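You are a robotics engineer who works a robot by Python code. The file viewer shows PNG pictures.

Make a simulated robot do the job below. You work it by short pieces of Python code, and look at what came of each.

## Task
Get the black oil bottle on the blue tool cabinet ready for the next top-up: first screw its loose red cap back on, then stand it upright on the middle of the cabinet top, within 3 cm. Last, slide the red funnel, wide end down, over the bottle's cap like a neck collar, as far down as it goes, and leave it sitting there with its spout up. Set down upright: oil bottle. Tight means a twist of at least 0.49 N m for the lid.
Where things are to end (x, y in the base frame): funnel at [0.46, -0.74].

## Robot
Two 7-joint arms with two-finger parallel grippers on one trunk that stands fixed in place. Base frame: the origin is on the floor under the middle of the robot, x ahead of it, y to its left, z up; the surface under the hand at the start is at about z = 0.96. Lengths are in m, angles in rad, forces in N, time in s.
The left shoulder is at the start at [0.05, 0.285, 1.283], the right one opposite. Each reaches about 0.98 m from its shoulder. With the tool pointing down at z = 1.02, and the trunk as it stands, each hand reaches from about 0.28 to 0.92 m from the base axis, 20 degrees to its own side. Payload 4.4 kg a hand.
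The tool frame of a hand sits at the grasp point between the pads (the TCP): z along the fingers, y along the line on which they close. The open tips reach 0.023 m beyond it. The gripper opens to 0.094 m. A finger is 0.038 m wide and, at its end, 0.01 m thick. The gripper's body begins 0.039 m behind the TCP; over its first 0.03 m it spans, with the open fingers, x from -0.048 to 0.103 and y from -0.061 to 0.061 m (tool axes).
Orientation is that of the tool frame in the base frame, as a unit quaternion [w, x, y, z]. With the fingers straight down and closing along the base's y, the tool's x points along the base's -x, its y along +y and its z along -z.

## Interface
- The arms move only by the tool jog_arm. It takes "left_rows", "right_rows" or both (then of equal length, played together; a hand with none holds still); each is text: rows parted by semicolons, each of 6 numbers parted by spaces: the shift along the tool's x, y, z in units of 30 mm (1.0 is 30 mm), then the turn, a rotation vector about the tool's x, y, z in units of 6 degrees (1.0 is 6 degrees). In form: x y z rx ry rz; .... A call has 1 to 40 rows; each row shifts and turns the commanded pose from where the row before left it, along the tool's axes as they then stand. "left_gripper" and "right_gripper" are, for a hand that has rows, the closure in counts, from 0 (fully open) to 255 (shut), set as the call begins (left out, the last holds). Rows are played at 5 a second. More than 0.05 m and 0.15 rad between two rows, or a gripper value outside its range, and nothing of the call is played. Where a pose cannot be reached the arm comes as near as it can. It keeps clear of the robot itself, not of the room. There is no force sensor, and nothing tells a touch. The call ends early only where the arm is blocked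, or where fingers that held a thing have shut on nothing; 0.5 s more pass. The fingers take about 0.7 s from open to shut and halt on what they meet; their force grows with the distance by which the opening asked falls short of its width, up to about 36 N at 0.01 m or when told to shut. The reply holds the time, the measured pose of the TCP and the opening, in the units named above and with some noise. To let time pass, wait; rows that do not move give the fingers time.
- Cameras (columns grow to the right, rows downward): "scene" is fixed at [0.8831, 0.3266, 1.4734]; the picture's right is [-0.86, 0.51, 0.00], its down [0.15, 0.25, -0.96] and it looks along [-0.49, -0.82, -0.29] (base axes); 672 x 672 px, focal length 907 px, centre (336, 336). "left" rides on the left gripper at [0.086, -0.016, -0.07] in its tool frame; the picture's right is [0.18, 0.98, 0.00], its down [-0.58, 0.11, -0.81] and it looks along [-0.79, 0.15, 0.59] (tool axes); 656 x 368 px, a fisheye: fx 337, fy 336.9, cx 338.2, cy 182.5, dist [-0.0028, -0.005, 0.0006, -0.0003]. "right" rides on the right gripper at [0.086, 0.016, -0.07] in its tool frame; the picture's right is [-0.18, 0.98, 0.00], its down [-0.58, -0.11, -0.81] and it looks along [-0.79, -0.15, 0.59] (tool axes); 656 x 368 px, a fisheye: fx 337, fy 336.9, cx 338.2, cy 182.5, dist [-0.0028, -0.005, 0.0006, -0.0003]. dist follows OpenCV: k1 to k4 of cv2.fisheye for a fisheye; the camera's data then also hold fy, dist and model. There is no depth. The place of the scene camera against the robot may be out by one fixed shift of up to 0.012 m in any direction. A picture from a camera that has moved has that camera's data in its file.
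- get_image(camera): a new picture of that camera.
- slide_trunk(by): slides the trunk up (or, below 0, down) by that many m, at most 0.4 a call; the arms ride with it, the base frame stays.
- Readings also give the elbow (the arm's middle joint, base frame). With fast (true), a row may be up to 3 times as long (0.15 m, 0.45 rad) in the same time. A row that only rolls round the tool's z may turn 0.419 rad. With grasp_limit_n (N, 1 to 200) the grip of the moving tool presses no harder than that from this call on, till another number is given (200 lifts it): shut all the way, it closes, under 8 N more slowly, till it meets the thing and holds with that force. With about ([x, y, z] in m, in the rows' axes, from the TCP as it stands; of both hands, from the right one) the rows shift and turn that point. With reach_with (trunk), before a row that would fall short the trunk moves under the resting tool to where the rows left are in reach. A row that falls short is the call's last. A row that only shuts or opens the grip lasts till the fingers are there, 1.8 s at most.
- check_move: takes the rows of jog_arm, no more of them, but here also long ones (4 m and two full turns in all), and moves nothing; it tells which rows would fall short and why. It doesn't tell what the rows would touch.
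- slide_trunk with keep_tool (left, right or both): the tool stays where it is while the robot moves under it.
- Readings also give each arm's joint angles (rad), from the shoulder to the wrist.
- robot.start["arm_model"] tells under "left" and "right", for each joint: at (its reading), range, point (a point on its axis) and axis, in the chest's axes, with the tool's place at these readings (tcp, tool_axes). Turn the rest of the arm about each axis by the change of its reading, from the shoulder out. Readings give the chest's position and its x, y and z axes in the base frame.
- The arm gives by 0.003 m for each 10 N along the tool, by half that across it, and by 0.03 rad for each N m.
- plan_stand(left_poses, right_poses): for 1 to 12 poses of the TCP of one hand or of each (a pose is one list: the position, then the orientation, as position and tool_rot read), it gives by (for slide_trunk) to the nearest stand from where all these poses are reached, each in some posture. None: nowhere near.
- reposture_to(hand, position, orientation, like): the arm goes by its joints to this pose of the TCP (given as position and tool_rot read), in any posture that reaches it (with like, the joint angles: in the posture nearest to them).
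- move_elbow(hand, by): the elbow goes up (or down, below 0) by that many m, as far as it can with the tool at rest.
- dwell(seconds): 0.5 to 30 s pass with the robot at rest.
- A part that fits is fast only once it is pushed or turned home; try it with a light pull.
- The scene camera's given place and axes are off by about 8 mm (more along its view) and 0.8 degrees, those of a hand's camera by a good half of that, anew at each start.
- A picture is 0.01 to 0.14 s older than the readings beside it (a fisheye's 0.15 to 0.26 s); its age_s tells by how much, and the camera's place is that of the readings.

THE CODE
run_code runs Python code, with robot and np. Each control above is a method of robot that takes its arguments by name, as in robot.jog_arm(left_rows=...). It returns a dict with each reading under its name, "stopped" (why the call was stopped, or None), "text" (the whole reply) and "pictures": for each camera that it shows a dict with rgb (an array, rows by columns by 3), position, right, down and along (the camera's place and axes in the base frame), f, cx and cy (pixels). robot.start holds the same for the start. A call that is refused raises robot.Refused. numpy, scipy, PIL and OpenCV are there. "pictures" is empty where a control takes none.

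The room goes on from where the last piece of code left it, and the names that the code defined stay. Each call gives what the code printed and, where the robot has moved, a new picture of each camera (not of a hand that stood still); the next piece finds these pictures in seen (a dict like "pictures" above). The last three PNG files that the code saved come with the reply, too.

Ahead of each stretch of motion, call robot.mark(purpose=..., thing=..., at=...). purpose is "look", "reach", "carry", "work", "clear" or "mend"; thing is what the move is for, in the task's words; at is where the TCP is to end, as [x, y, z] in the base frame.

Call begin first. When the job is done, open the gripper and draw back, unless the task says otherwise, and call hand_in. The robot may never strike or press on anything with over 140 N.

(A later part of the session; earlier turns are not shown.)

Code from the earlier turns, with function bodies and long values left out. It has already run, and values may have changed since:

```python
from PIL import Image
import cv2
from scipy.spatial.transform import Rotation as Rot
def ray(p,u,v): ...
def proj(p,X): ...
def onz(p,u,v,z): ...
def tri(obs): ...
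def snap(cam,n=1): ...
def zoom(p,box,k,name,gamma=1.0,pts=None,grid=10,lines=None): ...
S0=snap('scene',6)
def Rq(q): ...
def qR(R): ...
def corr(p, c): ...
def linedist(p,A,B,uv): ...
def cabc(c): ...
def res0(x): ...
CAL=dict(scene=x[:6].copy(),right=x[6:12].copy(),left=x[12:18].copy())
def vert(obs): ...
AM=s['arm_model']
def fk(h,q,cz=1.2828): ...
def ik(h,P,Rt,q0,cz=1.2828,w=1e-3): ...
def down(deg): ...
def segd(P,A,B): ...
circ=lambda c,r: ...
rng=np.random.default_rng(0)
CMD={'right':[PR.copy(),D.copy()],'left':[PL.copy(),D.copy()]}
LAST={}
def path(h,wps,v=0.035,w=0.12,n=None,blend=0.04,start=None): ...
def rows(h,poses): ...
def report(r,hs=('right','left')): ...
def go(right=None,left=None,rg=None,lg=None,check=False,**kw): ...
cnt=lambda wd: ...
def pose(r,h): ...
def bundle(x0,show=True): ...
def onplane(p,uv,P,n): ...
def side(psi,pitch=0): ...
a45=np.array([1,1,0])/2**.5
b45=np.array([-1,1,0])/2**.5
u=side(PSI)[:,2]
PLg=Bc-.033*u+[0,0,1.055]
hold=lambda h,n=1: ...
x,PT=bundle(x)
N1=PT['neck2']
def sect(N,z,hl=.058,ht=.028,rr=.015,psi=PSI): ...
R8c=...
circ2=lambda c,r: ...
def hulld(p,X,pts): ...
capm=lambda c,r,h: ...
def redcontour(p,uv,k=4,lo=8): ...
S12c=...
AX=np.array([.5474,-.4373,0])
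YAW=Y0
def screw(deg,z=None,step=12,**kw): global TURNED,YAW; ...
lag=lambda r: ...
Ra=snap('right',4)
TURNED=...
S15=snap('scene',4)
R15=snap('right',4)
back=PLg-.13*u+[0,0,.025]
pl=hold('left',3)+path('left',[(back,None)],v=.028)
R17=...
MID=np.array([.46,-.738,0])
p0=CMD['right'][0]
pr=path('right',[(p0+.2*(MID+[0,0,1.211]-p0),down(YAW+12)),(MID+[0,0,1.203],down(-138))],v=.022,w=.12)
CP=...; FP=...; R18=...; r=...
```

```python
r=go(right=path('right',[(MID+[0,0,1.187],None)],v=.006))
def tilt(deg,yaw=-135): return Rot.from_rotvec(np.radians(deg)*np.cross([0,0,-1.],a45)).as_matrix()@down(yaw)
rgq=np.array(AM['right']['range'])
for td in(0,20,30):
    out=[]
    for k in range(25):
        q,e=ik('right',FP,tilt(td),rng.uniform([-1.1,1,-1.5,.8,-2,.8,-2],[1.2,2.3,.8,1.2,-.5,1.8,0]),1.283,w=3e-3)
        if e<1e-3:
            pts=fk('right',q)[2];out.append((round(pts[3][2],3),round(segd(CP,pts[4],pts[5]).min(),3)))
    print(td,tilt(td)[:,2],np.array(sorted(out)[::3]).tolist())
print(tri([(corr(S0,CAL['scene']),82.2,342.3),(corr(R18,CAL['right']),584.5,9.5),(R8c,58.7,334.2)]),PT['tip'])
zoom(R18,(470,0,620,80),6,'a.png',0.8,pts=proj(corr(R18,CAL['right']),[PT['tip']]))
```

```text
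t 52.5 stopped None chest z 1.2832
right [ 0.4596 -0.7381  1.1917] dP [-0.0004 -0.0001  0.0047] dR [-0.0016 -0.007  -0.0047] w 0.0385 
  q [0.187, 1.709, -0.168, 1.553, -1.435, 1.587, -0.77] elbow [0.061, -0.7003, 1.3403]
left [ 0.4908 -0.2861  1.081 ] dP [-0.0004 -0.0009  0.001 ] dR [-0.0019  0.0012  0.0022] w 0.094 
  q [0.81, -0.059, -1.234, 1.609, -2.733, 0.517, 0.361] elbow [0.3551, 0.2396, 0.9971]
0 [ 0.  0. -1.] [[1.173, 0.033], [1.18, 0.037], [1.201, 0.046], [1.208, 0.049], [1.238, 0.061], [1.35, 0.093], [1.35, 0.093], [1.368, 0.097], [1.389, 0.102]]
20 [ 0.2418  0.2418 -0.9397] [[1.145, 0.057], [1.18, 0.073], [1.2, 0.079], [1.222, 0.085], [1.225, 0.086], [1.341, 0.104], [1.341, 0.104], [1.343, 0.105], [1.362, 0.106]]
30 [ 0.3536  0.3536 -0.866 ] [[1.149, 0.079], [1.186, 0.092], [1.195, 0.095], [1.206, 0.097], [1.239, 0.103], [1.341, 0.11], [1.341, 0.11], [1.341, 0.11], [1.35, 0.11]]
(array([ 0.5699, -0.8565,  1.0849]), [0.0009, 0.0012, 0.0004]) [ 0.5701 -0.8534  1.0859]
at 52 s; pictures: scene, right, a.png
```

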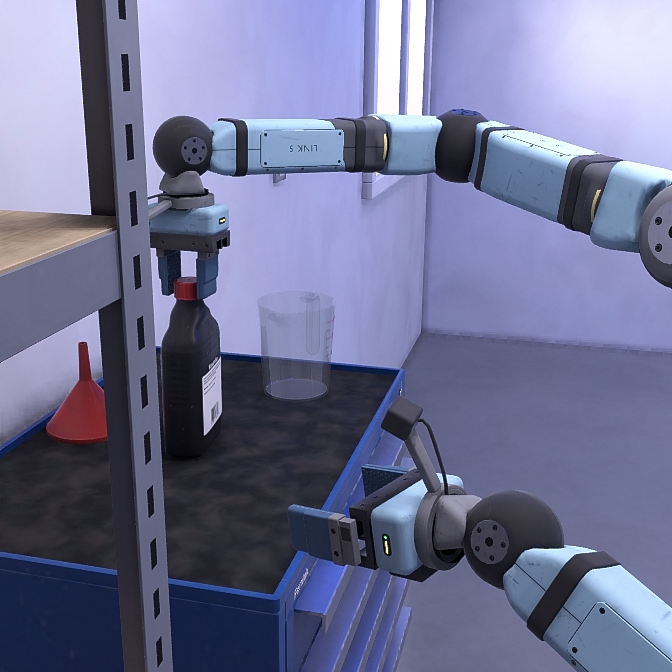

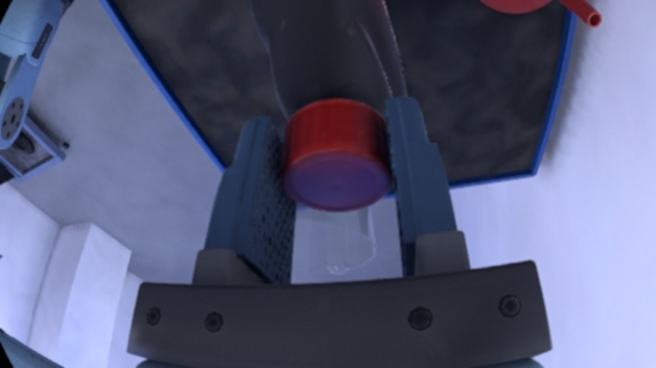

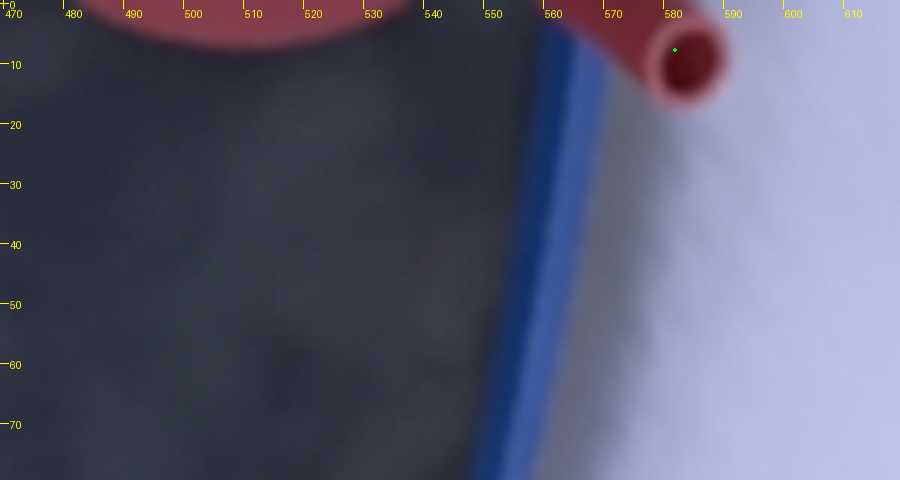

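```python
TIP=np.array([.5699,-.856,1.085]);TD=27
Fx=np.array([TIP[0],TIP[1],0])
pr=hold('right',3)+path('right',[(MID+[0,0,1.245],None),(MID+.75*(Fx-MID)+[0,0,1.235],tilt(TD)),(Fx+[0,0,1.122],None)],v=.025,blend=.02)
q=np.array(LAST['right_joint angles'])
for p_,R_ in pr[3:]:
    q,e=ik('right',p_,R_,q);pts=fk('right',q)[2];print(p_,round(segd(CP,pts[4],pts[5]).min(),3),end=' | ')
robot.mark(purpose='reach',thing='red funnel',at=[float(TIP[0]),float(TIP[1]),1.069])
if 'every row is in reach' in go(right=pr+[(Fx+[0,0,1.068],tilt(TD))],check=True):
    r=go(right=pr,rg=cnt(.056))
    R19=snap('right',4);S19=snap('scene',4);P19,Q19=pose(r,'right');R19c=corr(R19,CAL['right']);S19c=corr(S19,CAL['scene'])
    pts=fk('right',np.array(r['right_joint angles']))[2];print('forearm axis to cap',segd(CP,pts[4],pts[5]).min())
    zoom(R19,(220,20,460,230),5,'a.png',0.8,pts=proj(R19c,np.vstack([circ(TIP,.0055),circ(Fx+[0,0,.965],.055)])))
    zoom(S19,(30,240,260,470),4,'b.png',0.7,grid=20,pts=proj(S19c,CP))
```

```text
[ 0.46   -0.738   1.1953] 0.17 | [ 0.46   -0.738   1.2119] 0.186 | [ 0.4612 -0.7393  1.235 ] 0.208 | [ 0.4715 -0.7504  1.2435] 0.216 | [ 0.4884 -0.7685  1.2416] 0.214 | [ 0.5053 -0.7867  1.2395] 0.214 | [ 0.5223 -0.8048  1.2374] 0.215 | [ 0.5379 -0.8216  1.2329] 0.213 | [ 0.5471 -0.8315  1.216 ] 0.202 | [ 0.5528 -0.8376  1.1925] 0.186 | [ 0.5585 -0.8437  1.169 ] 0.17 | [ 0.5642 -0.8499  1.1455] 0.155 | [ 0.568  -0.854   1.1298] 0.145 | [ 0.5699 -0.856   1.122 ] 0.14 | 18 rows: every row is in reach
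t 57.3 stopped None chest z 1.2831
right [ 0.5706 -0.8576  1.1235] dP [ 0.0007 -0.0016  0.0015] dR [-0.0048 -0.0002 -0.0016] w 0.0564 
  q [-1.07, 1.965, 0.504, 0.733, -0.504, 1.281, -1.529] elbow [0.2053, -0.6696, 1.3479]
left [ 0.4907 -0.286   1.081 ] dP [-0.0005 -0.0008  0.001 ] dR [-0.0029  0.002   0.0034] w 0.094 
  q [0.81, -0.059, -1.232, 1.609, -2.733, 0.517, 0.36] elbow [0.3551, 0.2396, 0.9971]
forearm axis to cap 0.1403129167323534
at 57 s; pictures: scene, right, a.png, b.png
```

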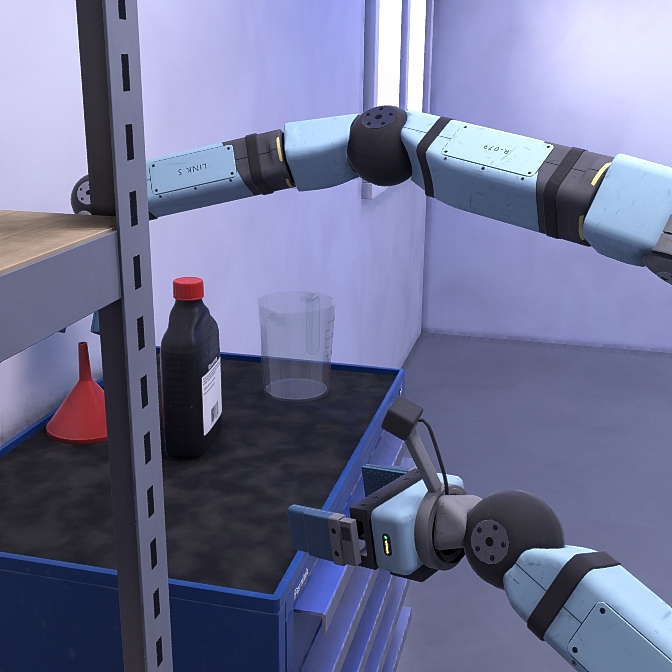

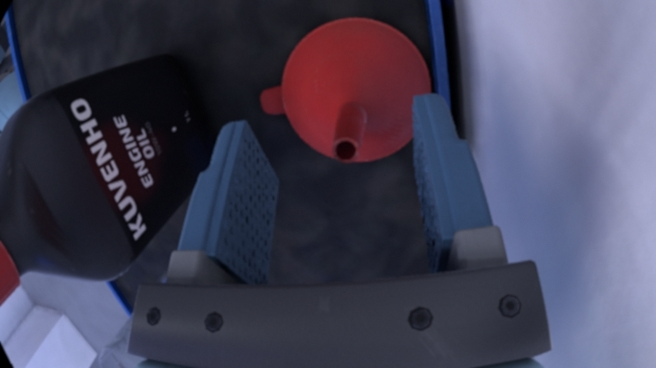

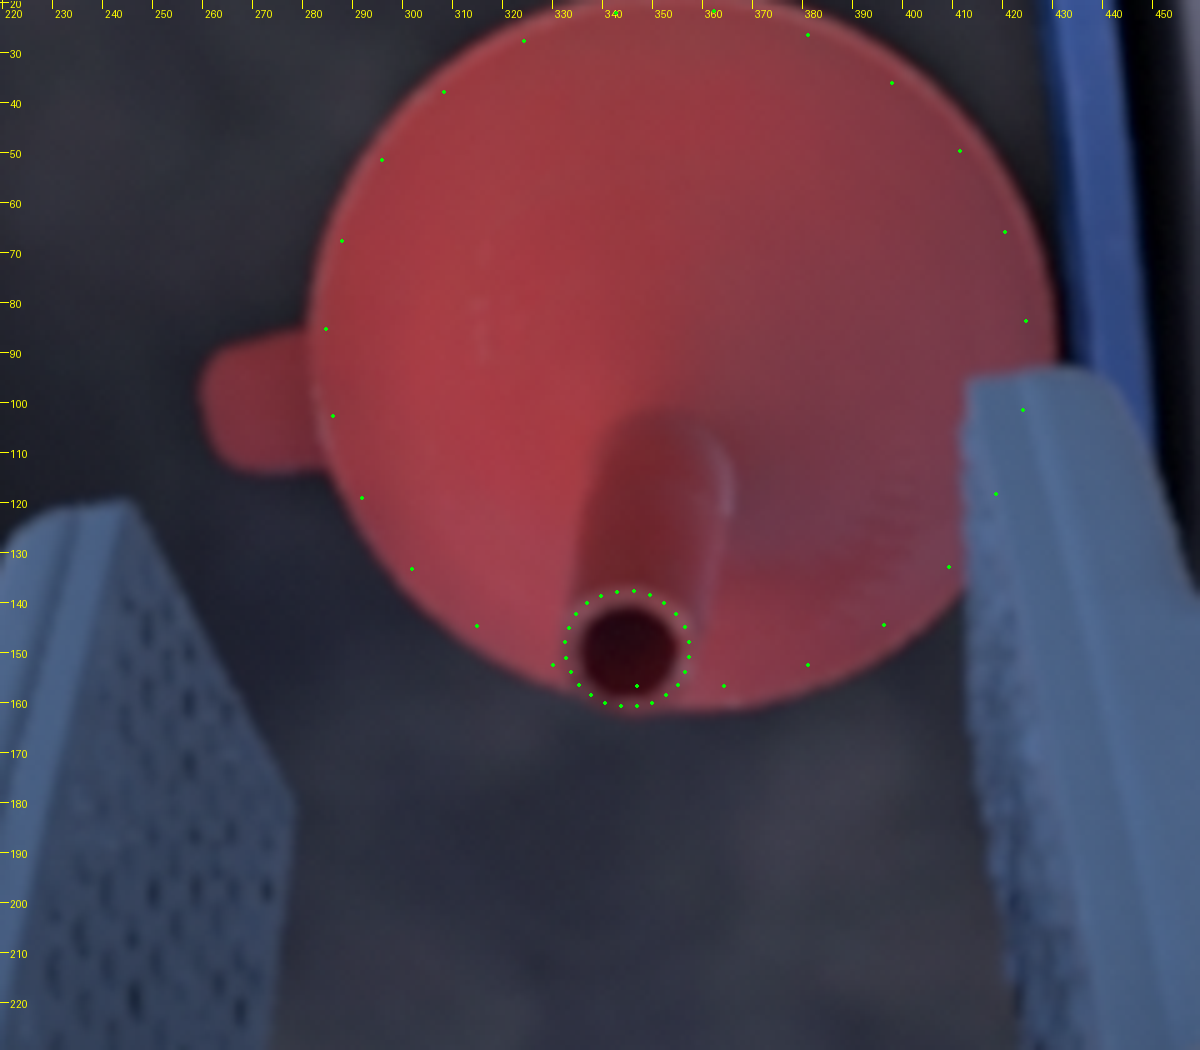

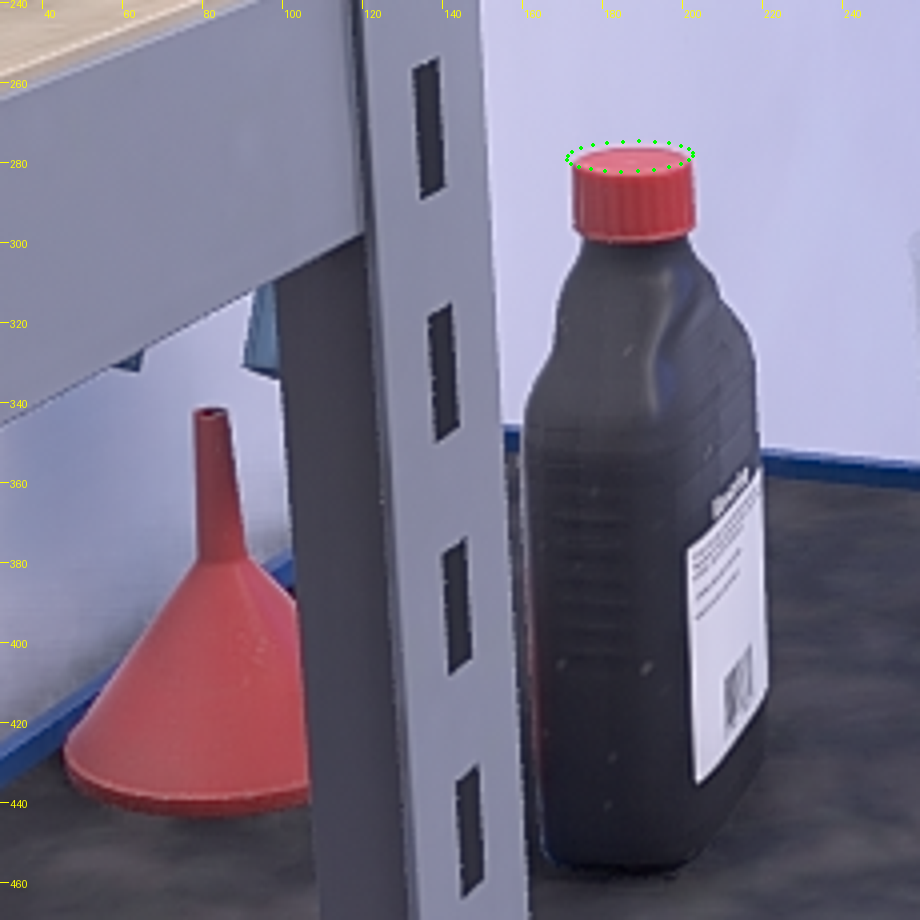

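```python
FG=Fx+[-.0005,.001,1.067]
pr=path('right',[(FG,None)],v=.016)
if 'every row is in reach' in go(right=pr,check=True):
    r=go(right=pr,rg=cnt(.04))
    if np.linalg.norm(np.array(r['right_position'])-FG)<.004:
        r=go(right=hold('right'),rg=255,grasp_limit_n=20)
    R20=snap('right',4);S20=snap('scene',4);P20,Q20=pose(r,'right');R20c=corr(R20,CAL['right']);S20c=corr(S20,CAL['scene'])
    pts=fk('right',np.array(r['right_joint angles']))[2];print('forearm axis to cap',segd(CP,pts[4],pts[5]).min())
    FM=np.vstack([circ(TIP,.0055),circ(Fx+[0,0,.965],.059),circ(Fx+[0,0,1.031],.009)])
    zoom(R20,(200,20,480,290),4,'a.png',0.8,pts=proj(R20c,FM))
    zoom(S20,(30,240,260,470),4,'b.png',0.7,grid=20,pts=proj(S20c,FM))
```

```text
6 rows: every row is in reach
t 58.8 stopped None chest z 1.283
right [ 0.5689 -0.856   1.0689] dP [-0.0005 -0.001   0.0019] dR [-0.005  -0.0008  0.001 ] w 0.0403 
  q [-1.161, 2.011, 0.365, 0.723, -0.286, 1.194, -1.637] elbow [0.2309, -0.6631, 1.3383]
left [ 0.4905 -0.2861  1.0814] dP [-0.0007 -0.0009  0.0014] dR [ 0.0009  0.003  -0.0006] w 0.094 
  q [0.81, -0.059, -1.232, 1.609, -2.733, 0.517, 0.36] elbow [0.3551, 0.2396, 0.9971]
t 60.4 stopped None chest z 1.283
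right [ 0.569  -0.856   1.0689] dP [-0.0004 -0.001   0.0019] dR [-0.005  -0.0008  0.001 ] w 0.0172 
  q [-1.159, 2.011, 0.367, 0.723, -0.288, 1.192, -1.637] elbow [0.2309, -0.6631, 1.3383]
left [ 0.4906 -0.286   1.0811] dP [-0.0006 -0.0008  0.0011] dR [-0.0003  0.0036  0.0023] w 0.094 
  q [0.81, -0.059, -1.232, 1.609, -2.733, 0.517, 0.36] elbow [0.3551, 0.2396, 0.9971]
forearm axis to cap 0.10810048435142464
at 60 s; pictures: scene, right, a.png, b.png
```

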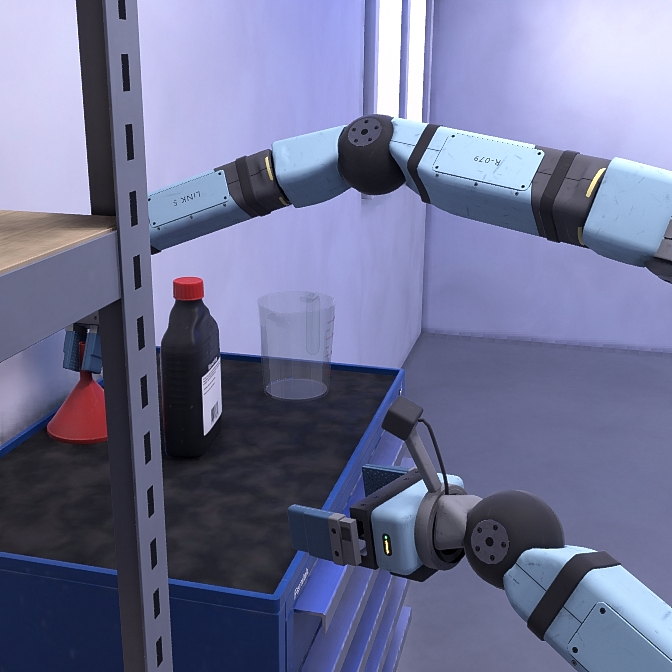

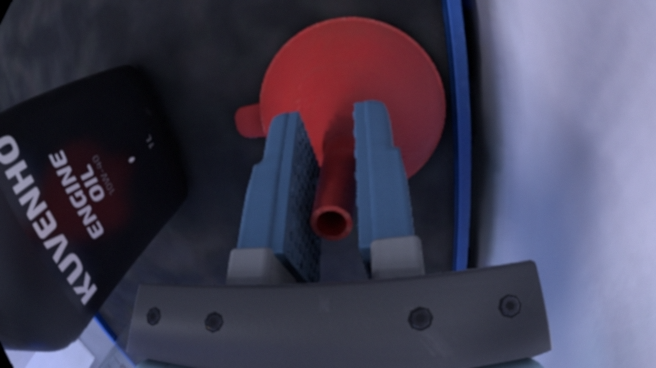

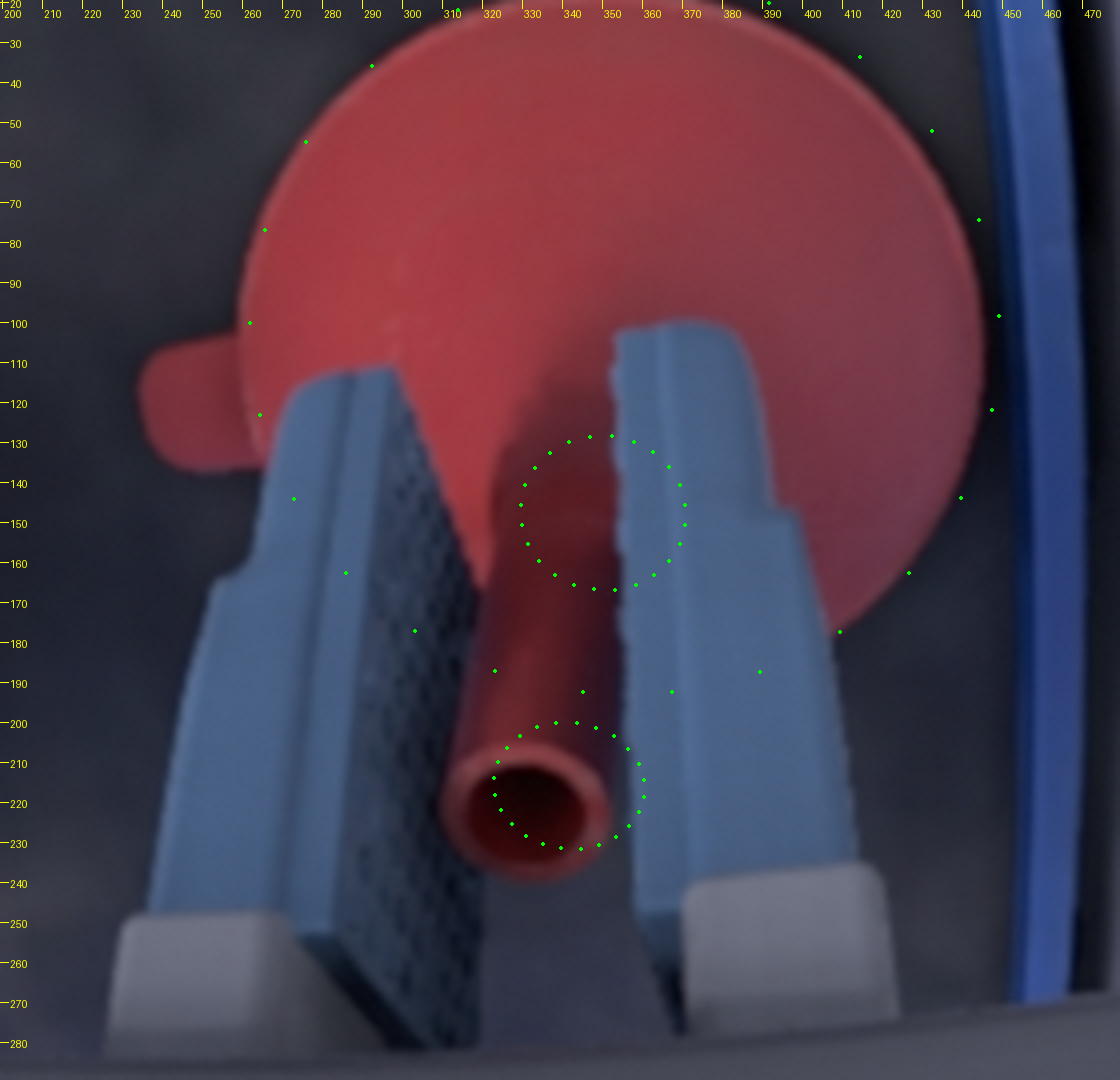

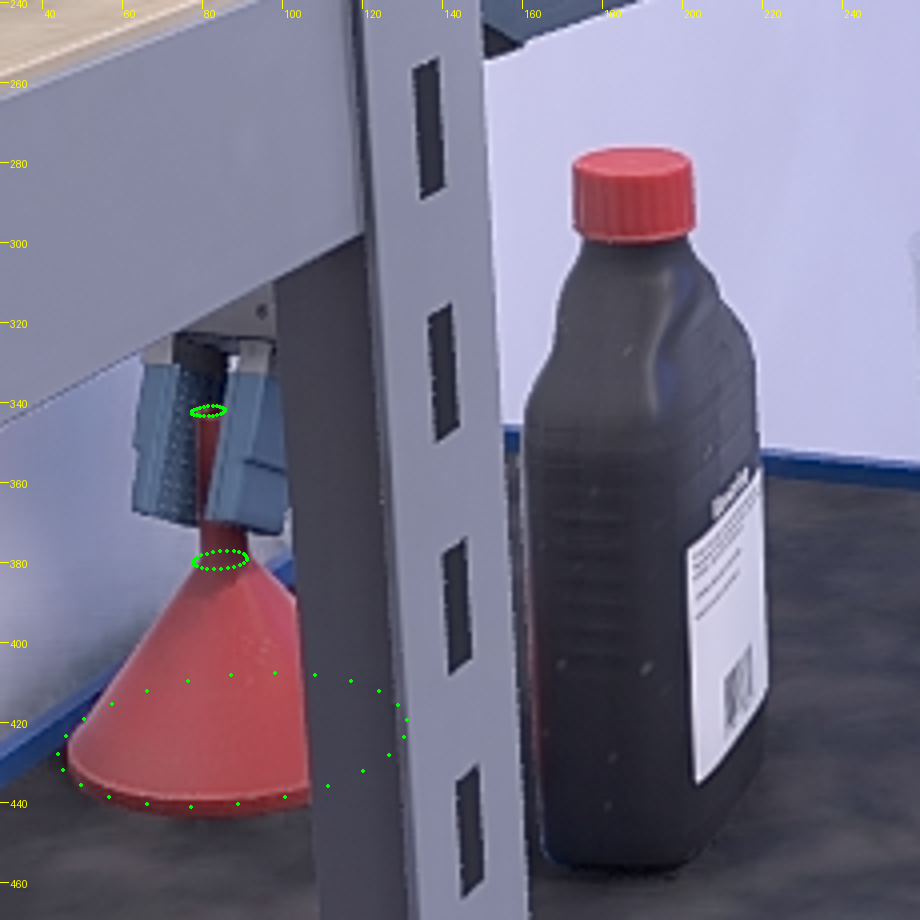

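```python
robot.mark(purpose='carry',thing='red funnel',at=[.4596,-.738,1.245])
r=go(right=path('right',[(FG+.006*b45+[0,0,.04],None)],v=.02))
R21=snap('right',4);S21=snap('scene',4);P21,Q21=pose(r,'right')
Image.fromarray(np.hstack([(R20['rgb'][:260,220:460]/255)**.7*255,(R21['rgb'][:260,220:460]/255)**.7*255]).astype(np.uint8)).resize((1440,780),Image.BICUBIC).save('a.png')
def shift(A,B,box):
    a=np.float32(A['rgb'][box[1]:box[3],box[0]:box[2],0]);b=np.float32(B['rgb'][box[1]:box[3],box[0]:box[2],0])
    return cv2.findTransformECC(a,b,np.eye(2,3,dtype=np.float32),cv2.MOTION_TRANSLATION)[1][:,2]
print('tip shift px',shift(R20,R21,(305,198,355,245)),'rim',shift(R20,R21,(280,5,420,60)))
```

```text
t 61.9 stopped None chest z 1.283
right [ 0.5643 -0.8499  1.1054] dP [-0.0009  0.0009 -0.0016] dR [-0.005  -0.0008  0.001 ] w 0.0172 
  q [-0.995, 1.99, 0.302, 0.796, -0.372, 1.211, -1.574] elbow [0.2079, -0.6687, 1.3636]
left [ 0.4906 -0.2861  1.0811] dP [-0.0006 -0.0009  0.0011] dR [-0.0003  0.0036  0.0023] w 0.094 
  q [0.81, -0.059, -1.232, 1.609, -2.733, 0.517, 0.36] elbow [0.3551, 0.2396, 0.9971]
tip shift px [ 0.0017 -0.0259] rim [ 0.091  -0.1153]
at 62 s; pictures: scene, right, a.png
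```

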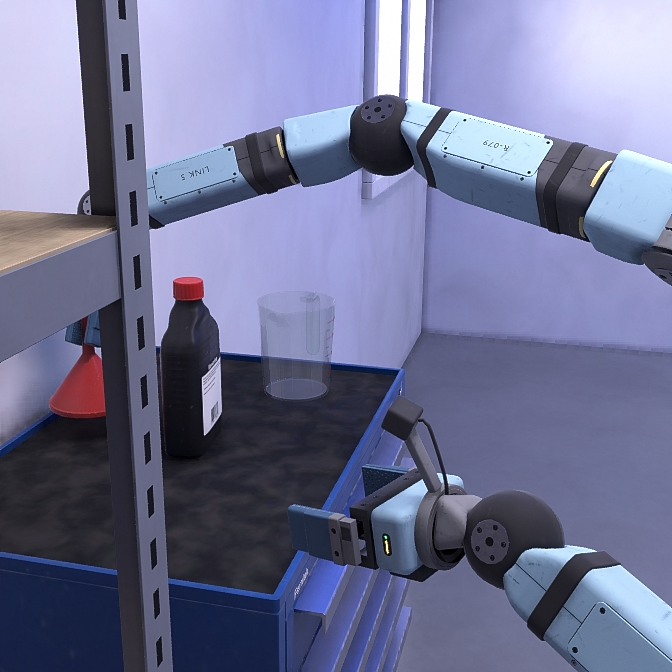

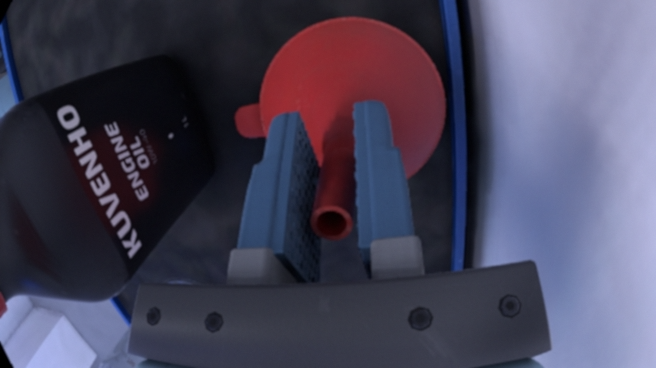

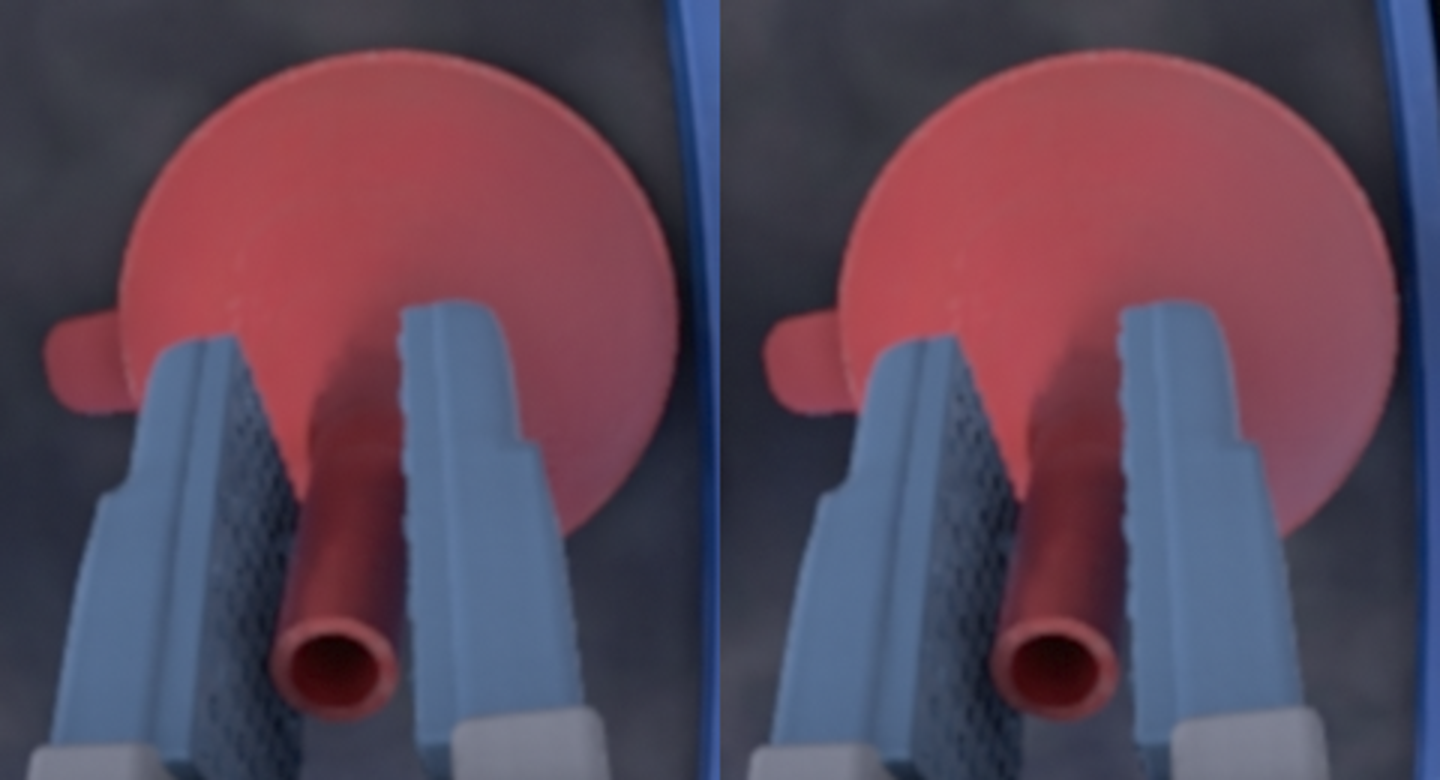

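```python
BX=np.array([.4594,-.7381,0])
pr=path('right',[(FG*[1,1,0]+.022*b45+[0,0,1.328],None),(BX+[0,0,1.322],None)],v=.028,blend=.045)
for p_,_ in pr: print(round(np.linalg.norm((p_-BX)[:2]),3),round(p_[2]-.11,3),end=' | ')
if 'every row is in reach' in go(right=pr+[(BX+[0,0,1.24],tilt(TD))],check=True):
    r=go(right=pr)
    R22=snap('right',4);S22=snap('scene',5);L22=snap('left',3);P22,Q22=pose(r,'right');R22c=corr(R22,CAL['right']);S22c=corr(S22,CAL['scene'])
    print('tip shift px',shift(R20,R22,(305,198,355,245)),'rim',shift(R20,R22,(280,5,420,60)))
    def fun(c): return np.vstack([circ(c,.058),circ(c+[0,0,.007],.058),circ(c+[0,0,.073],.009)])
    M=np.vstack([fun(P22-[0,0,.110]),circ(BX+[0,0,1.186],.0195)])
    zoom(S22,(130,150,260,340),6,'b.png',0.7,pts=proj(S22c,M))
    zoom(R22,(200,0,480,260),4,'a.png',0.7,pts=proj(R22c,M),grid=20)
```

```text
0.154 1.006 | 0.153 1.025 | 0.151 1.052 | 0.149 1.08 | 0.147 1.108 | 0.145 1.135 | 0.143 1.163 | 0.139 1.189 | 0.128 1.206 | 0.109 1.215 | 0.083 1.216 | 0.055 1.214 | 0.028 1.213 | 0.009 1.212 | 0.0 1.212 | 16 rows: every row is in reach
t 65.4 stopped None chest z 1.2835
right [ 0.4589 -0.7394  1.3216] dP [-0.0005 -0.0013 -0.0004] dR [-0.005  -0.0008  0.001 ] w 0.0172 
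  q [0.26, 2.002, -0.333, 1.438, -0.742, 1.347, -1.089] elbow [0.0248, -0.6667, 1.4504]
left [ 0.4907 -0.2861  1.081 ] dP [-0.0005 -0.0009  0.001 ] dR [ 0.0009  0.003  -0.0006] w 0.094 
  q [0.808, -0.059, -1.232, 1.609, -2.733, 0.517, 0.36] elbow [0.3551, 0.2396, 0.9971]
tip shift px [-0.0073  0.1046] rim [-0.244  -0.0242]
at 65 s; pictures: scene, right, b.png, a.png
```

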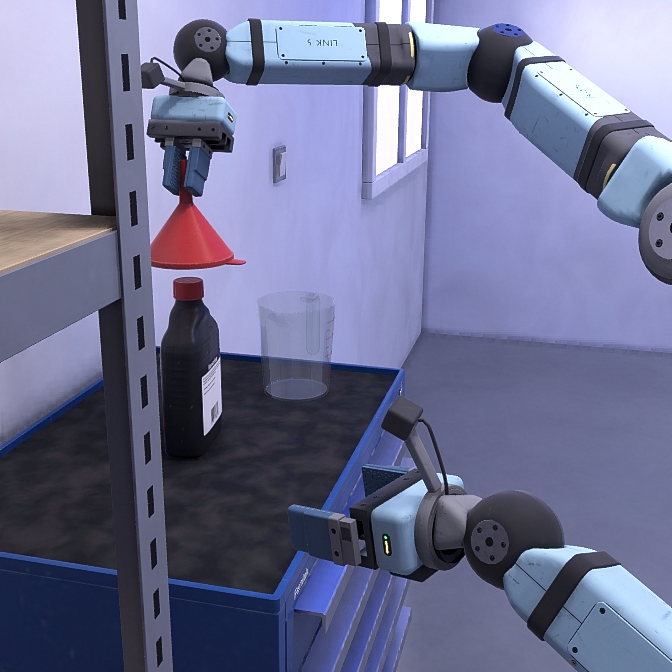

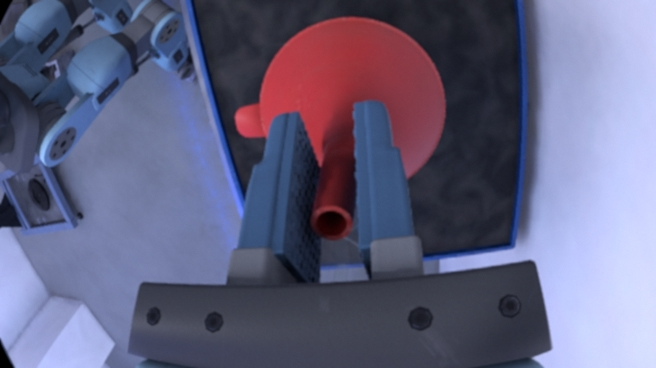

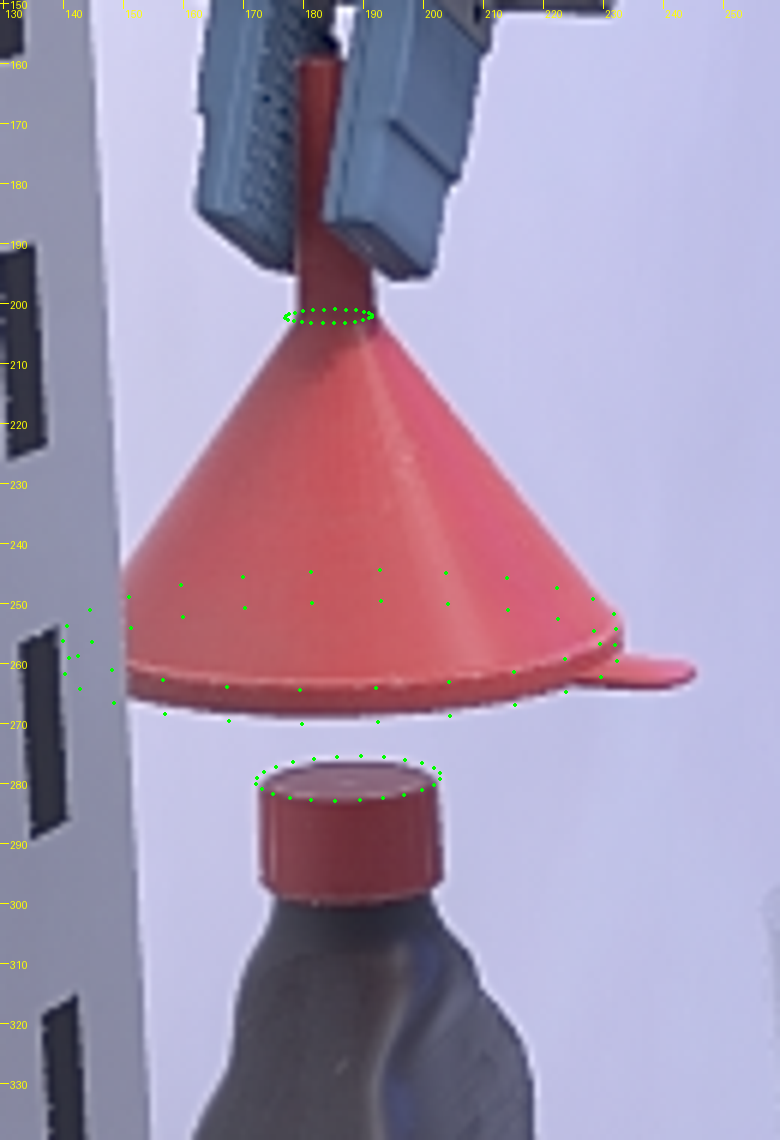

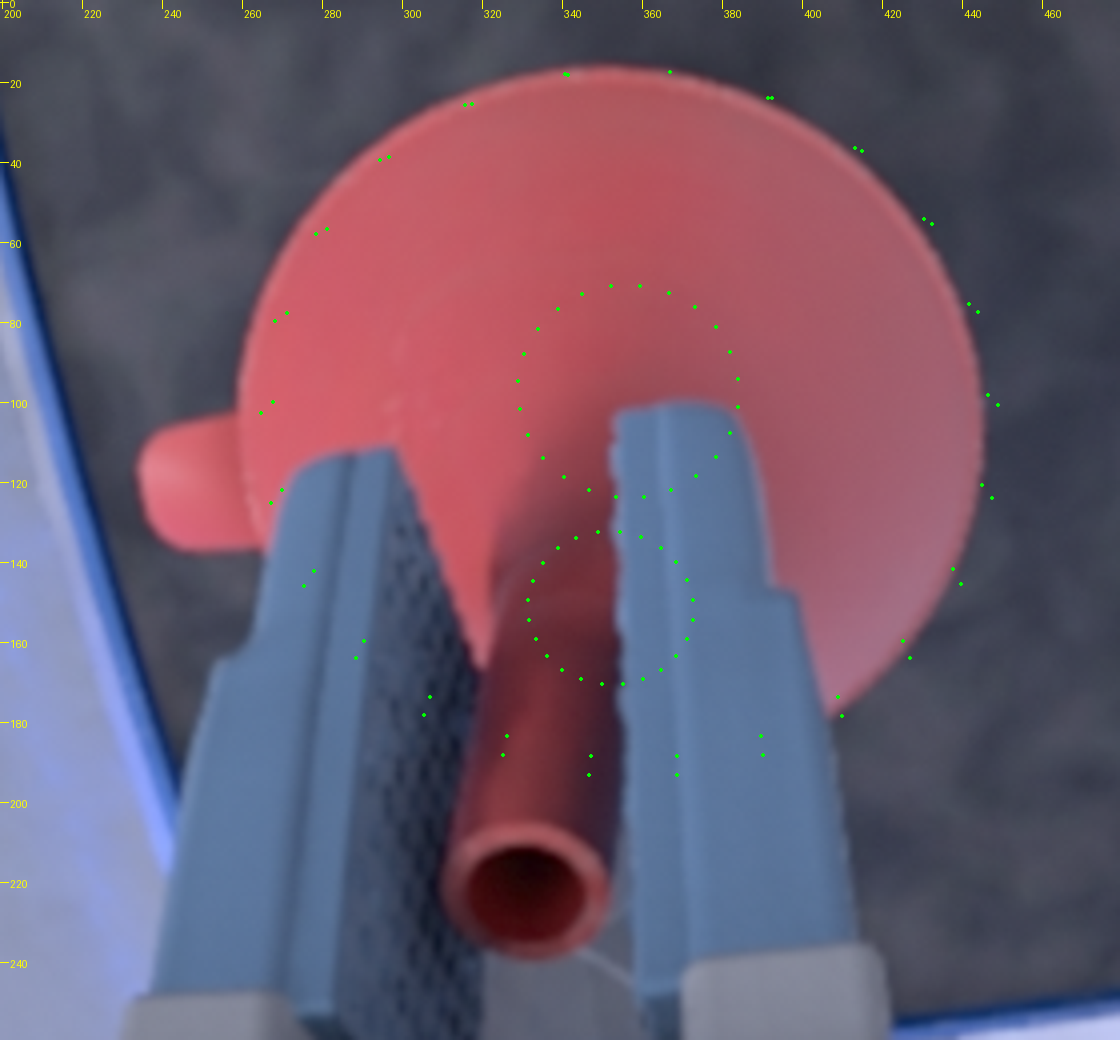

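```python
BT=BX+[.0005,0,0]
robot.mark(purpose='work',thing='red funnel',at=[float(BT[0]),float(BT[1]),1.238])
r=go(right=path('right',[(BT+[0,0,1.248],None)],v=.014))
dz=r['right_position'][2]-1.248
Rt_=snap('right',2);sh=shift(R20,Rt_,(305,198,355,245));print('tip shift',sh)
if dz<.0035 and np.abs(sh).max()<1.5:
    r=go(right=path('right',[(BT+[0,0,1.235],None)],v=.005))
R23=snap('right',4);S23=snap('scene',5);P23,Q23=pose(r,'right')
print('tip shift px',shift(R20,R23,(305,198,355,245)),'rim',shift(R20,R23,(280,5,420,60)))
M=np.vstack([fun(P23-[0,0,.109]),circ(BX+[0,0,1.186],.0195)])
zoom(S23,(130,200,260,390),6,'b.png',0.7,pts=proj(S22c,M))
```

```text
t 67.2 stopped None chest z 1.2835
right [ 0.4581 -0.7394  1.2476] dP [-0.0018 -0.0013 -0.0004] dR [-0.005  -0.0008  0.001 ] w 0.0172 
  q [0.311, 1.943, -0.468, 1.499, -0.789, 1.234, -1.114] elbow [0.0224, -0.6803, 1.4264]
left [ 0.4906 -0.2861  1.0811] dP [-0.0006 -0.0009  0.0011] dR [-0.0003  0.0036  0.0023] w 0.094 
  q [0.808, -0.059, -1.232, 1.609, -2.733, 0.517, 0.36] elbow [0.3551, 0.2396, 0.9971]
tip shift [-0.0578  0.1052]
t 68.4 stopped None chest z 1.2855
right [ 0.4598 -0.7384  1.2419] dP [-0.0001 -0.0003  0.0069] dR [-0.0034 -0.0086 -0.002 ] w 0.0172 
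  q [0.318, 1.934, -0.485, 1.501, -0.791, 1.218, -1.121] elbow [0.0226, -0.6788, 1.422]
left [ 0.4916 -0.2848  1.0802] dP [0.0004 0.0004 0.0002] dR [-0.001   0.0025  0.0014] w 0.094 
  q [0.808, -0.059, -1.232, 1.609, -2.733, 0.515, 0.36] elbow [0.3551, 0.2396, 0.9971]
tip shift px [0.154  4.3252] rim [-0.5137 -4.5003]
at 68 s; pictures: scene, right, b.png
```

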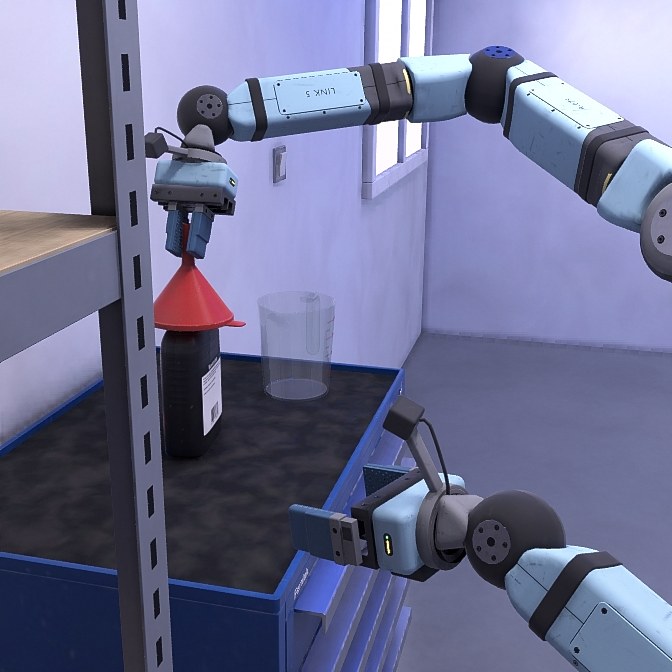

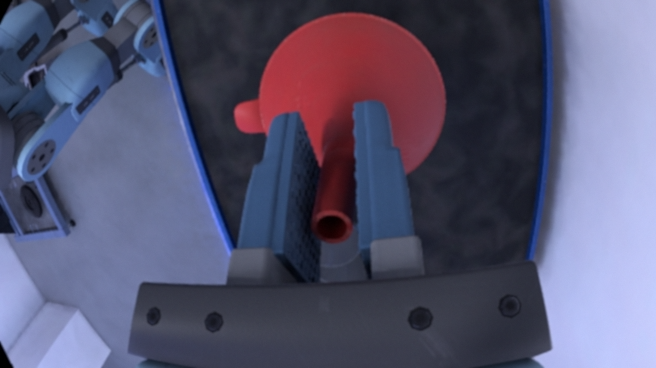

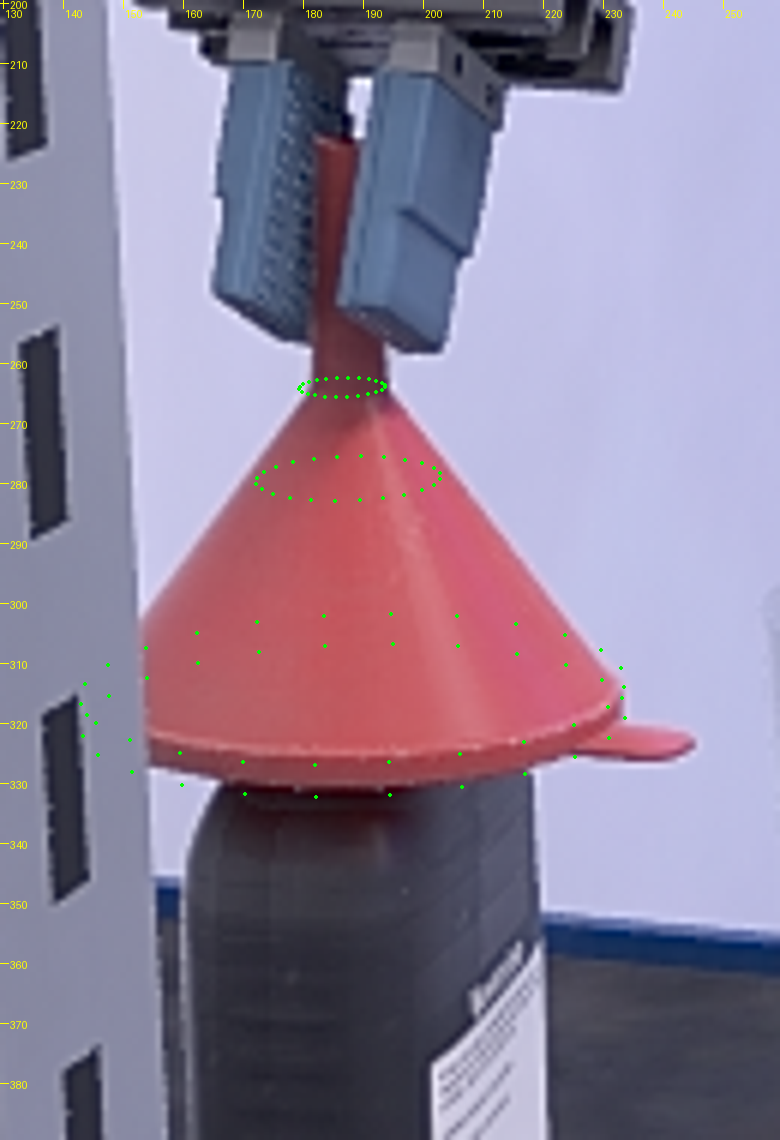

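```python
END=BX+.13*b45+.05*a45+[0,0,1.335]
robot.mark(purpose='clear',thing='red funnel',at=list(map(float,END)))
st=(BT+[0,0,1.240],CMD['right'][1])
pr=[st]*4+path('right',[(BT+[0,0,1.32],None),(END,None)],v=.025,blend=.025,start=st)
if 'every row is in reach' in go(right=pr,check=True):
    r=go(right=pr,rg=0,grasp_limit_n=200)
    R24=snap('right',4);S24=snap('scene',5);L24=snap('left',3);R24c=corr(R24,CAL['right']);S24c=corr(S24,CAL['scene'])
    M=np.vstack([fun(BX+[0,0,1.133]),circ(BX+[0,0,1.258],.006)])
    zoom(S24,(120,200,350,480),4,'b.png',0.7,pts=proj(S24c,M),grid=20)
    zoom(R24,(300,0,656,330),3,'a.png',0.7,pts=proj(R24c,M),grid=20)
    Image.fromarray(np.clip(np.abs(S24['rgb']-S0['rgb'])*3,0,255).astype(np.uint8)).save('c.png')
```

```text
15 rows: every row is in reach
t 71.9 stopped None chest z 1.2834
right [ 0.4013 -0.6104  1.335 ] dP [-0.0015  0.0004 -0.    ] dR [ 0.0035 -0.0036 -0.0019] w 0.0942 
  q [0.517, 2.18, -0.504, 1.868, -0.681, 1.192, -0.89] elbow [-0.0504, -0.6364, 1.4944]
left [ 0.4905 -0.2857  1.0796] dP [-0.0007 -0.0005 -0.0004] dR [-0.0003  0.0036  0.0023] w 0.094 
  q [0.81, -0.059, -1.232, 1.611, -2.731, 0.518, 0.36] elbow [0.3596, 0.2433, 0.9993]
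at 72 s; pictures: scene, right, b.png, a.png, c.png
```

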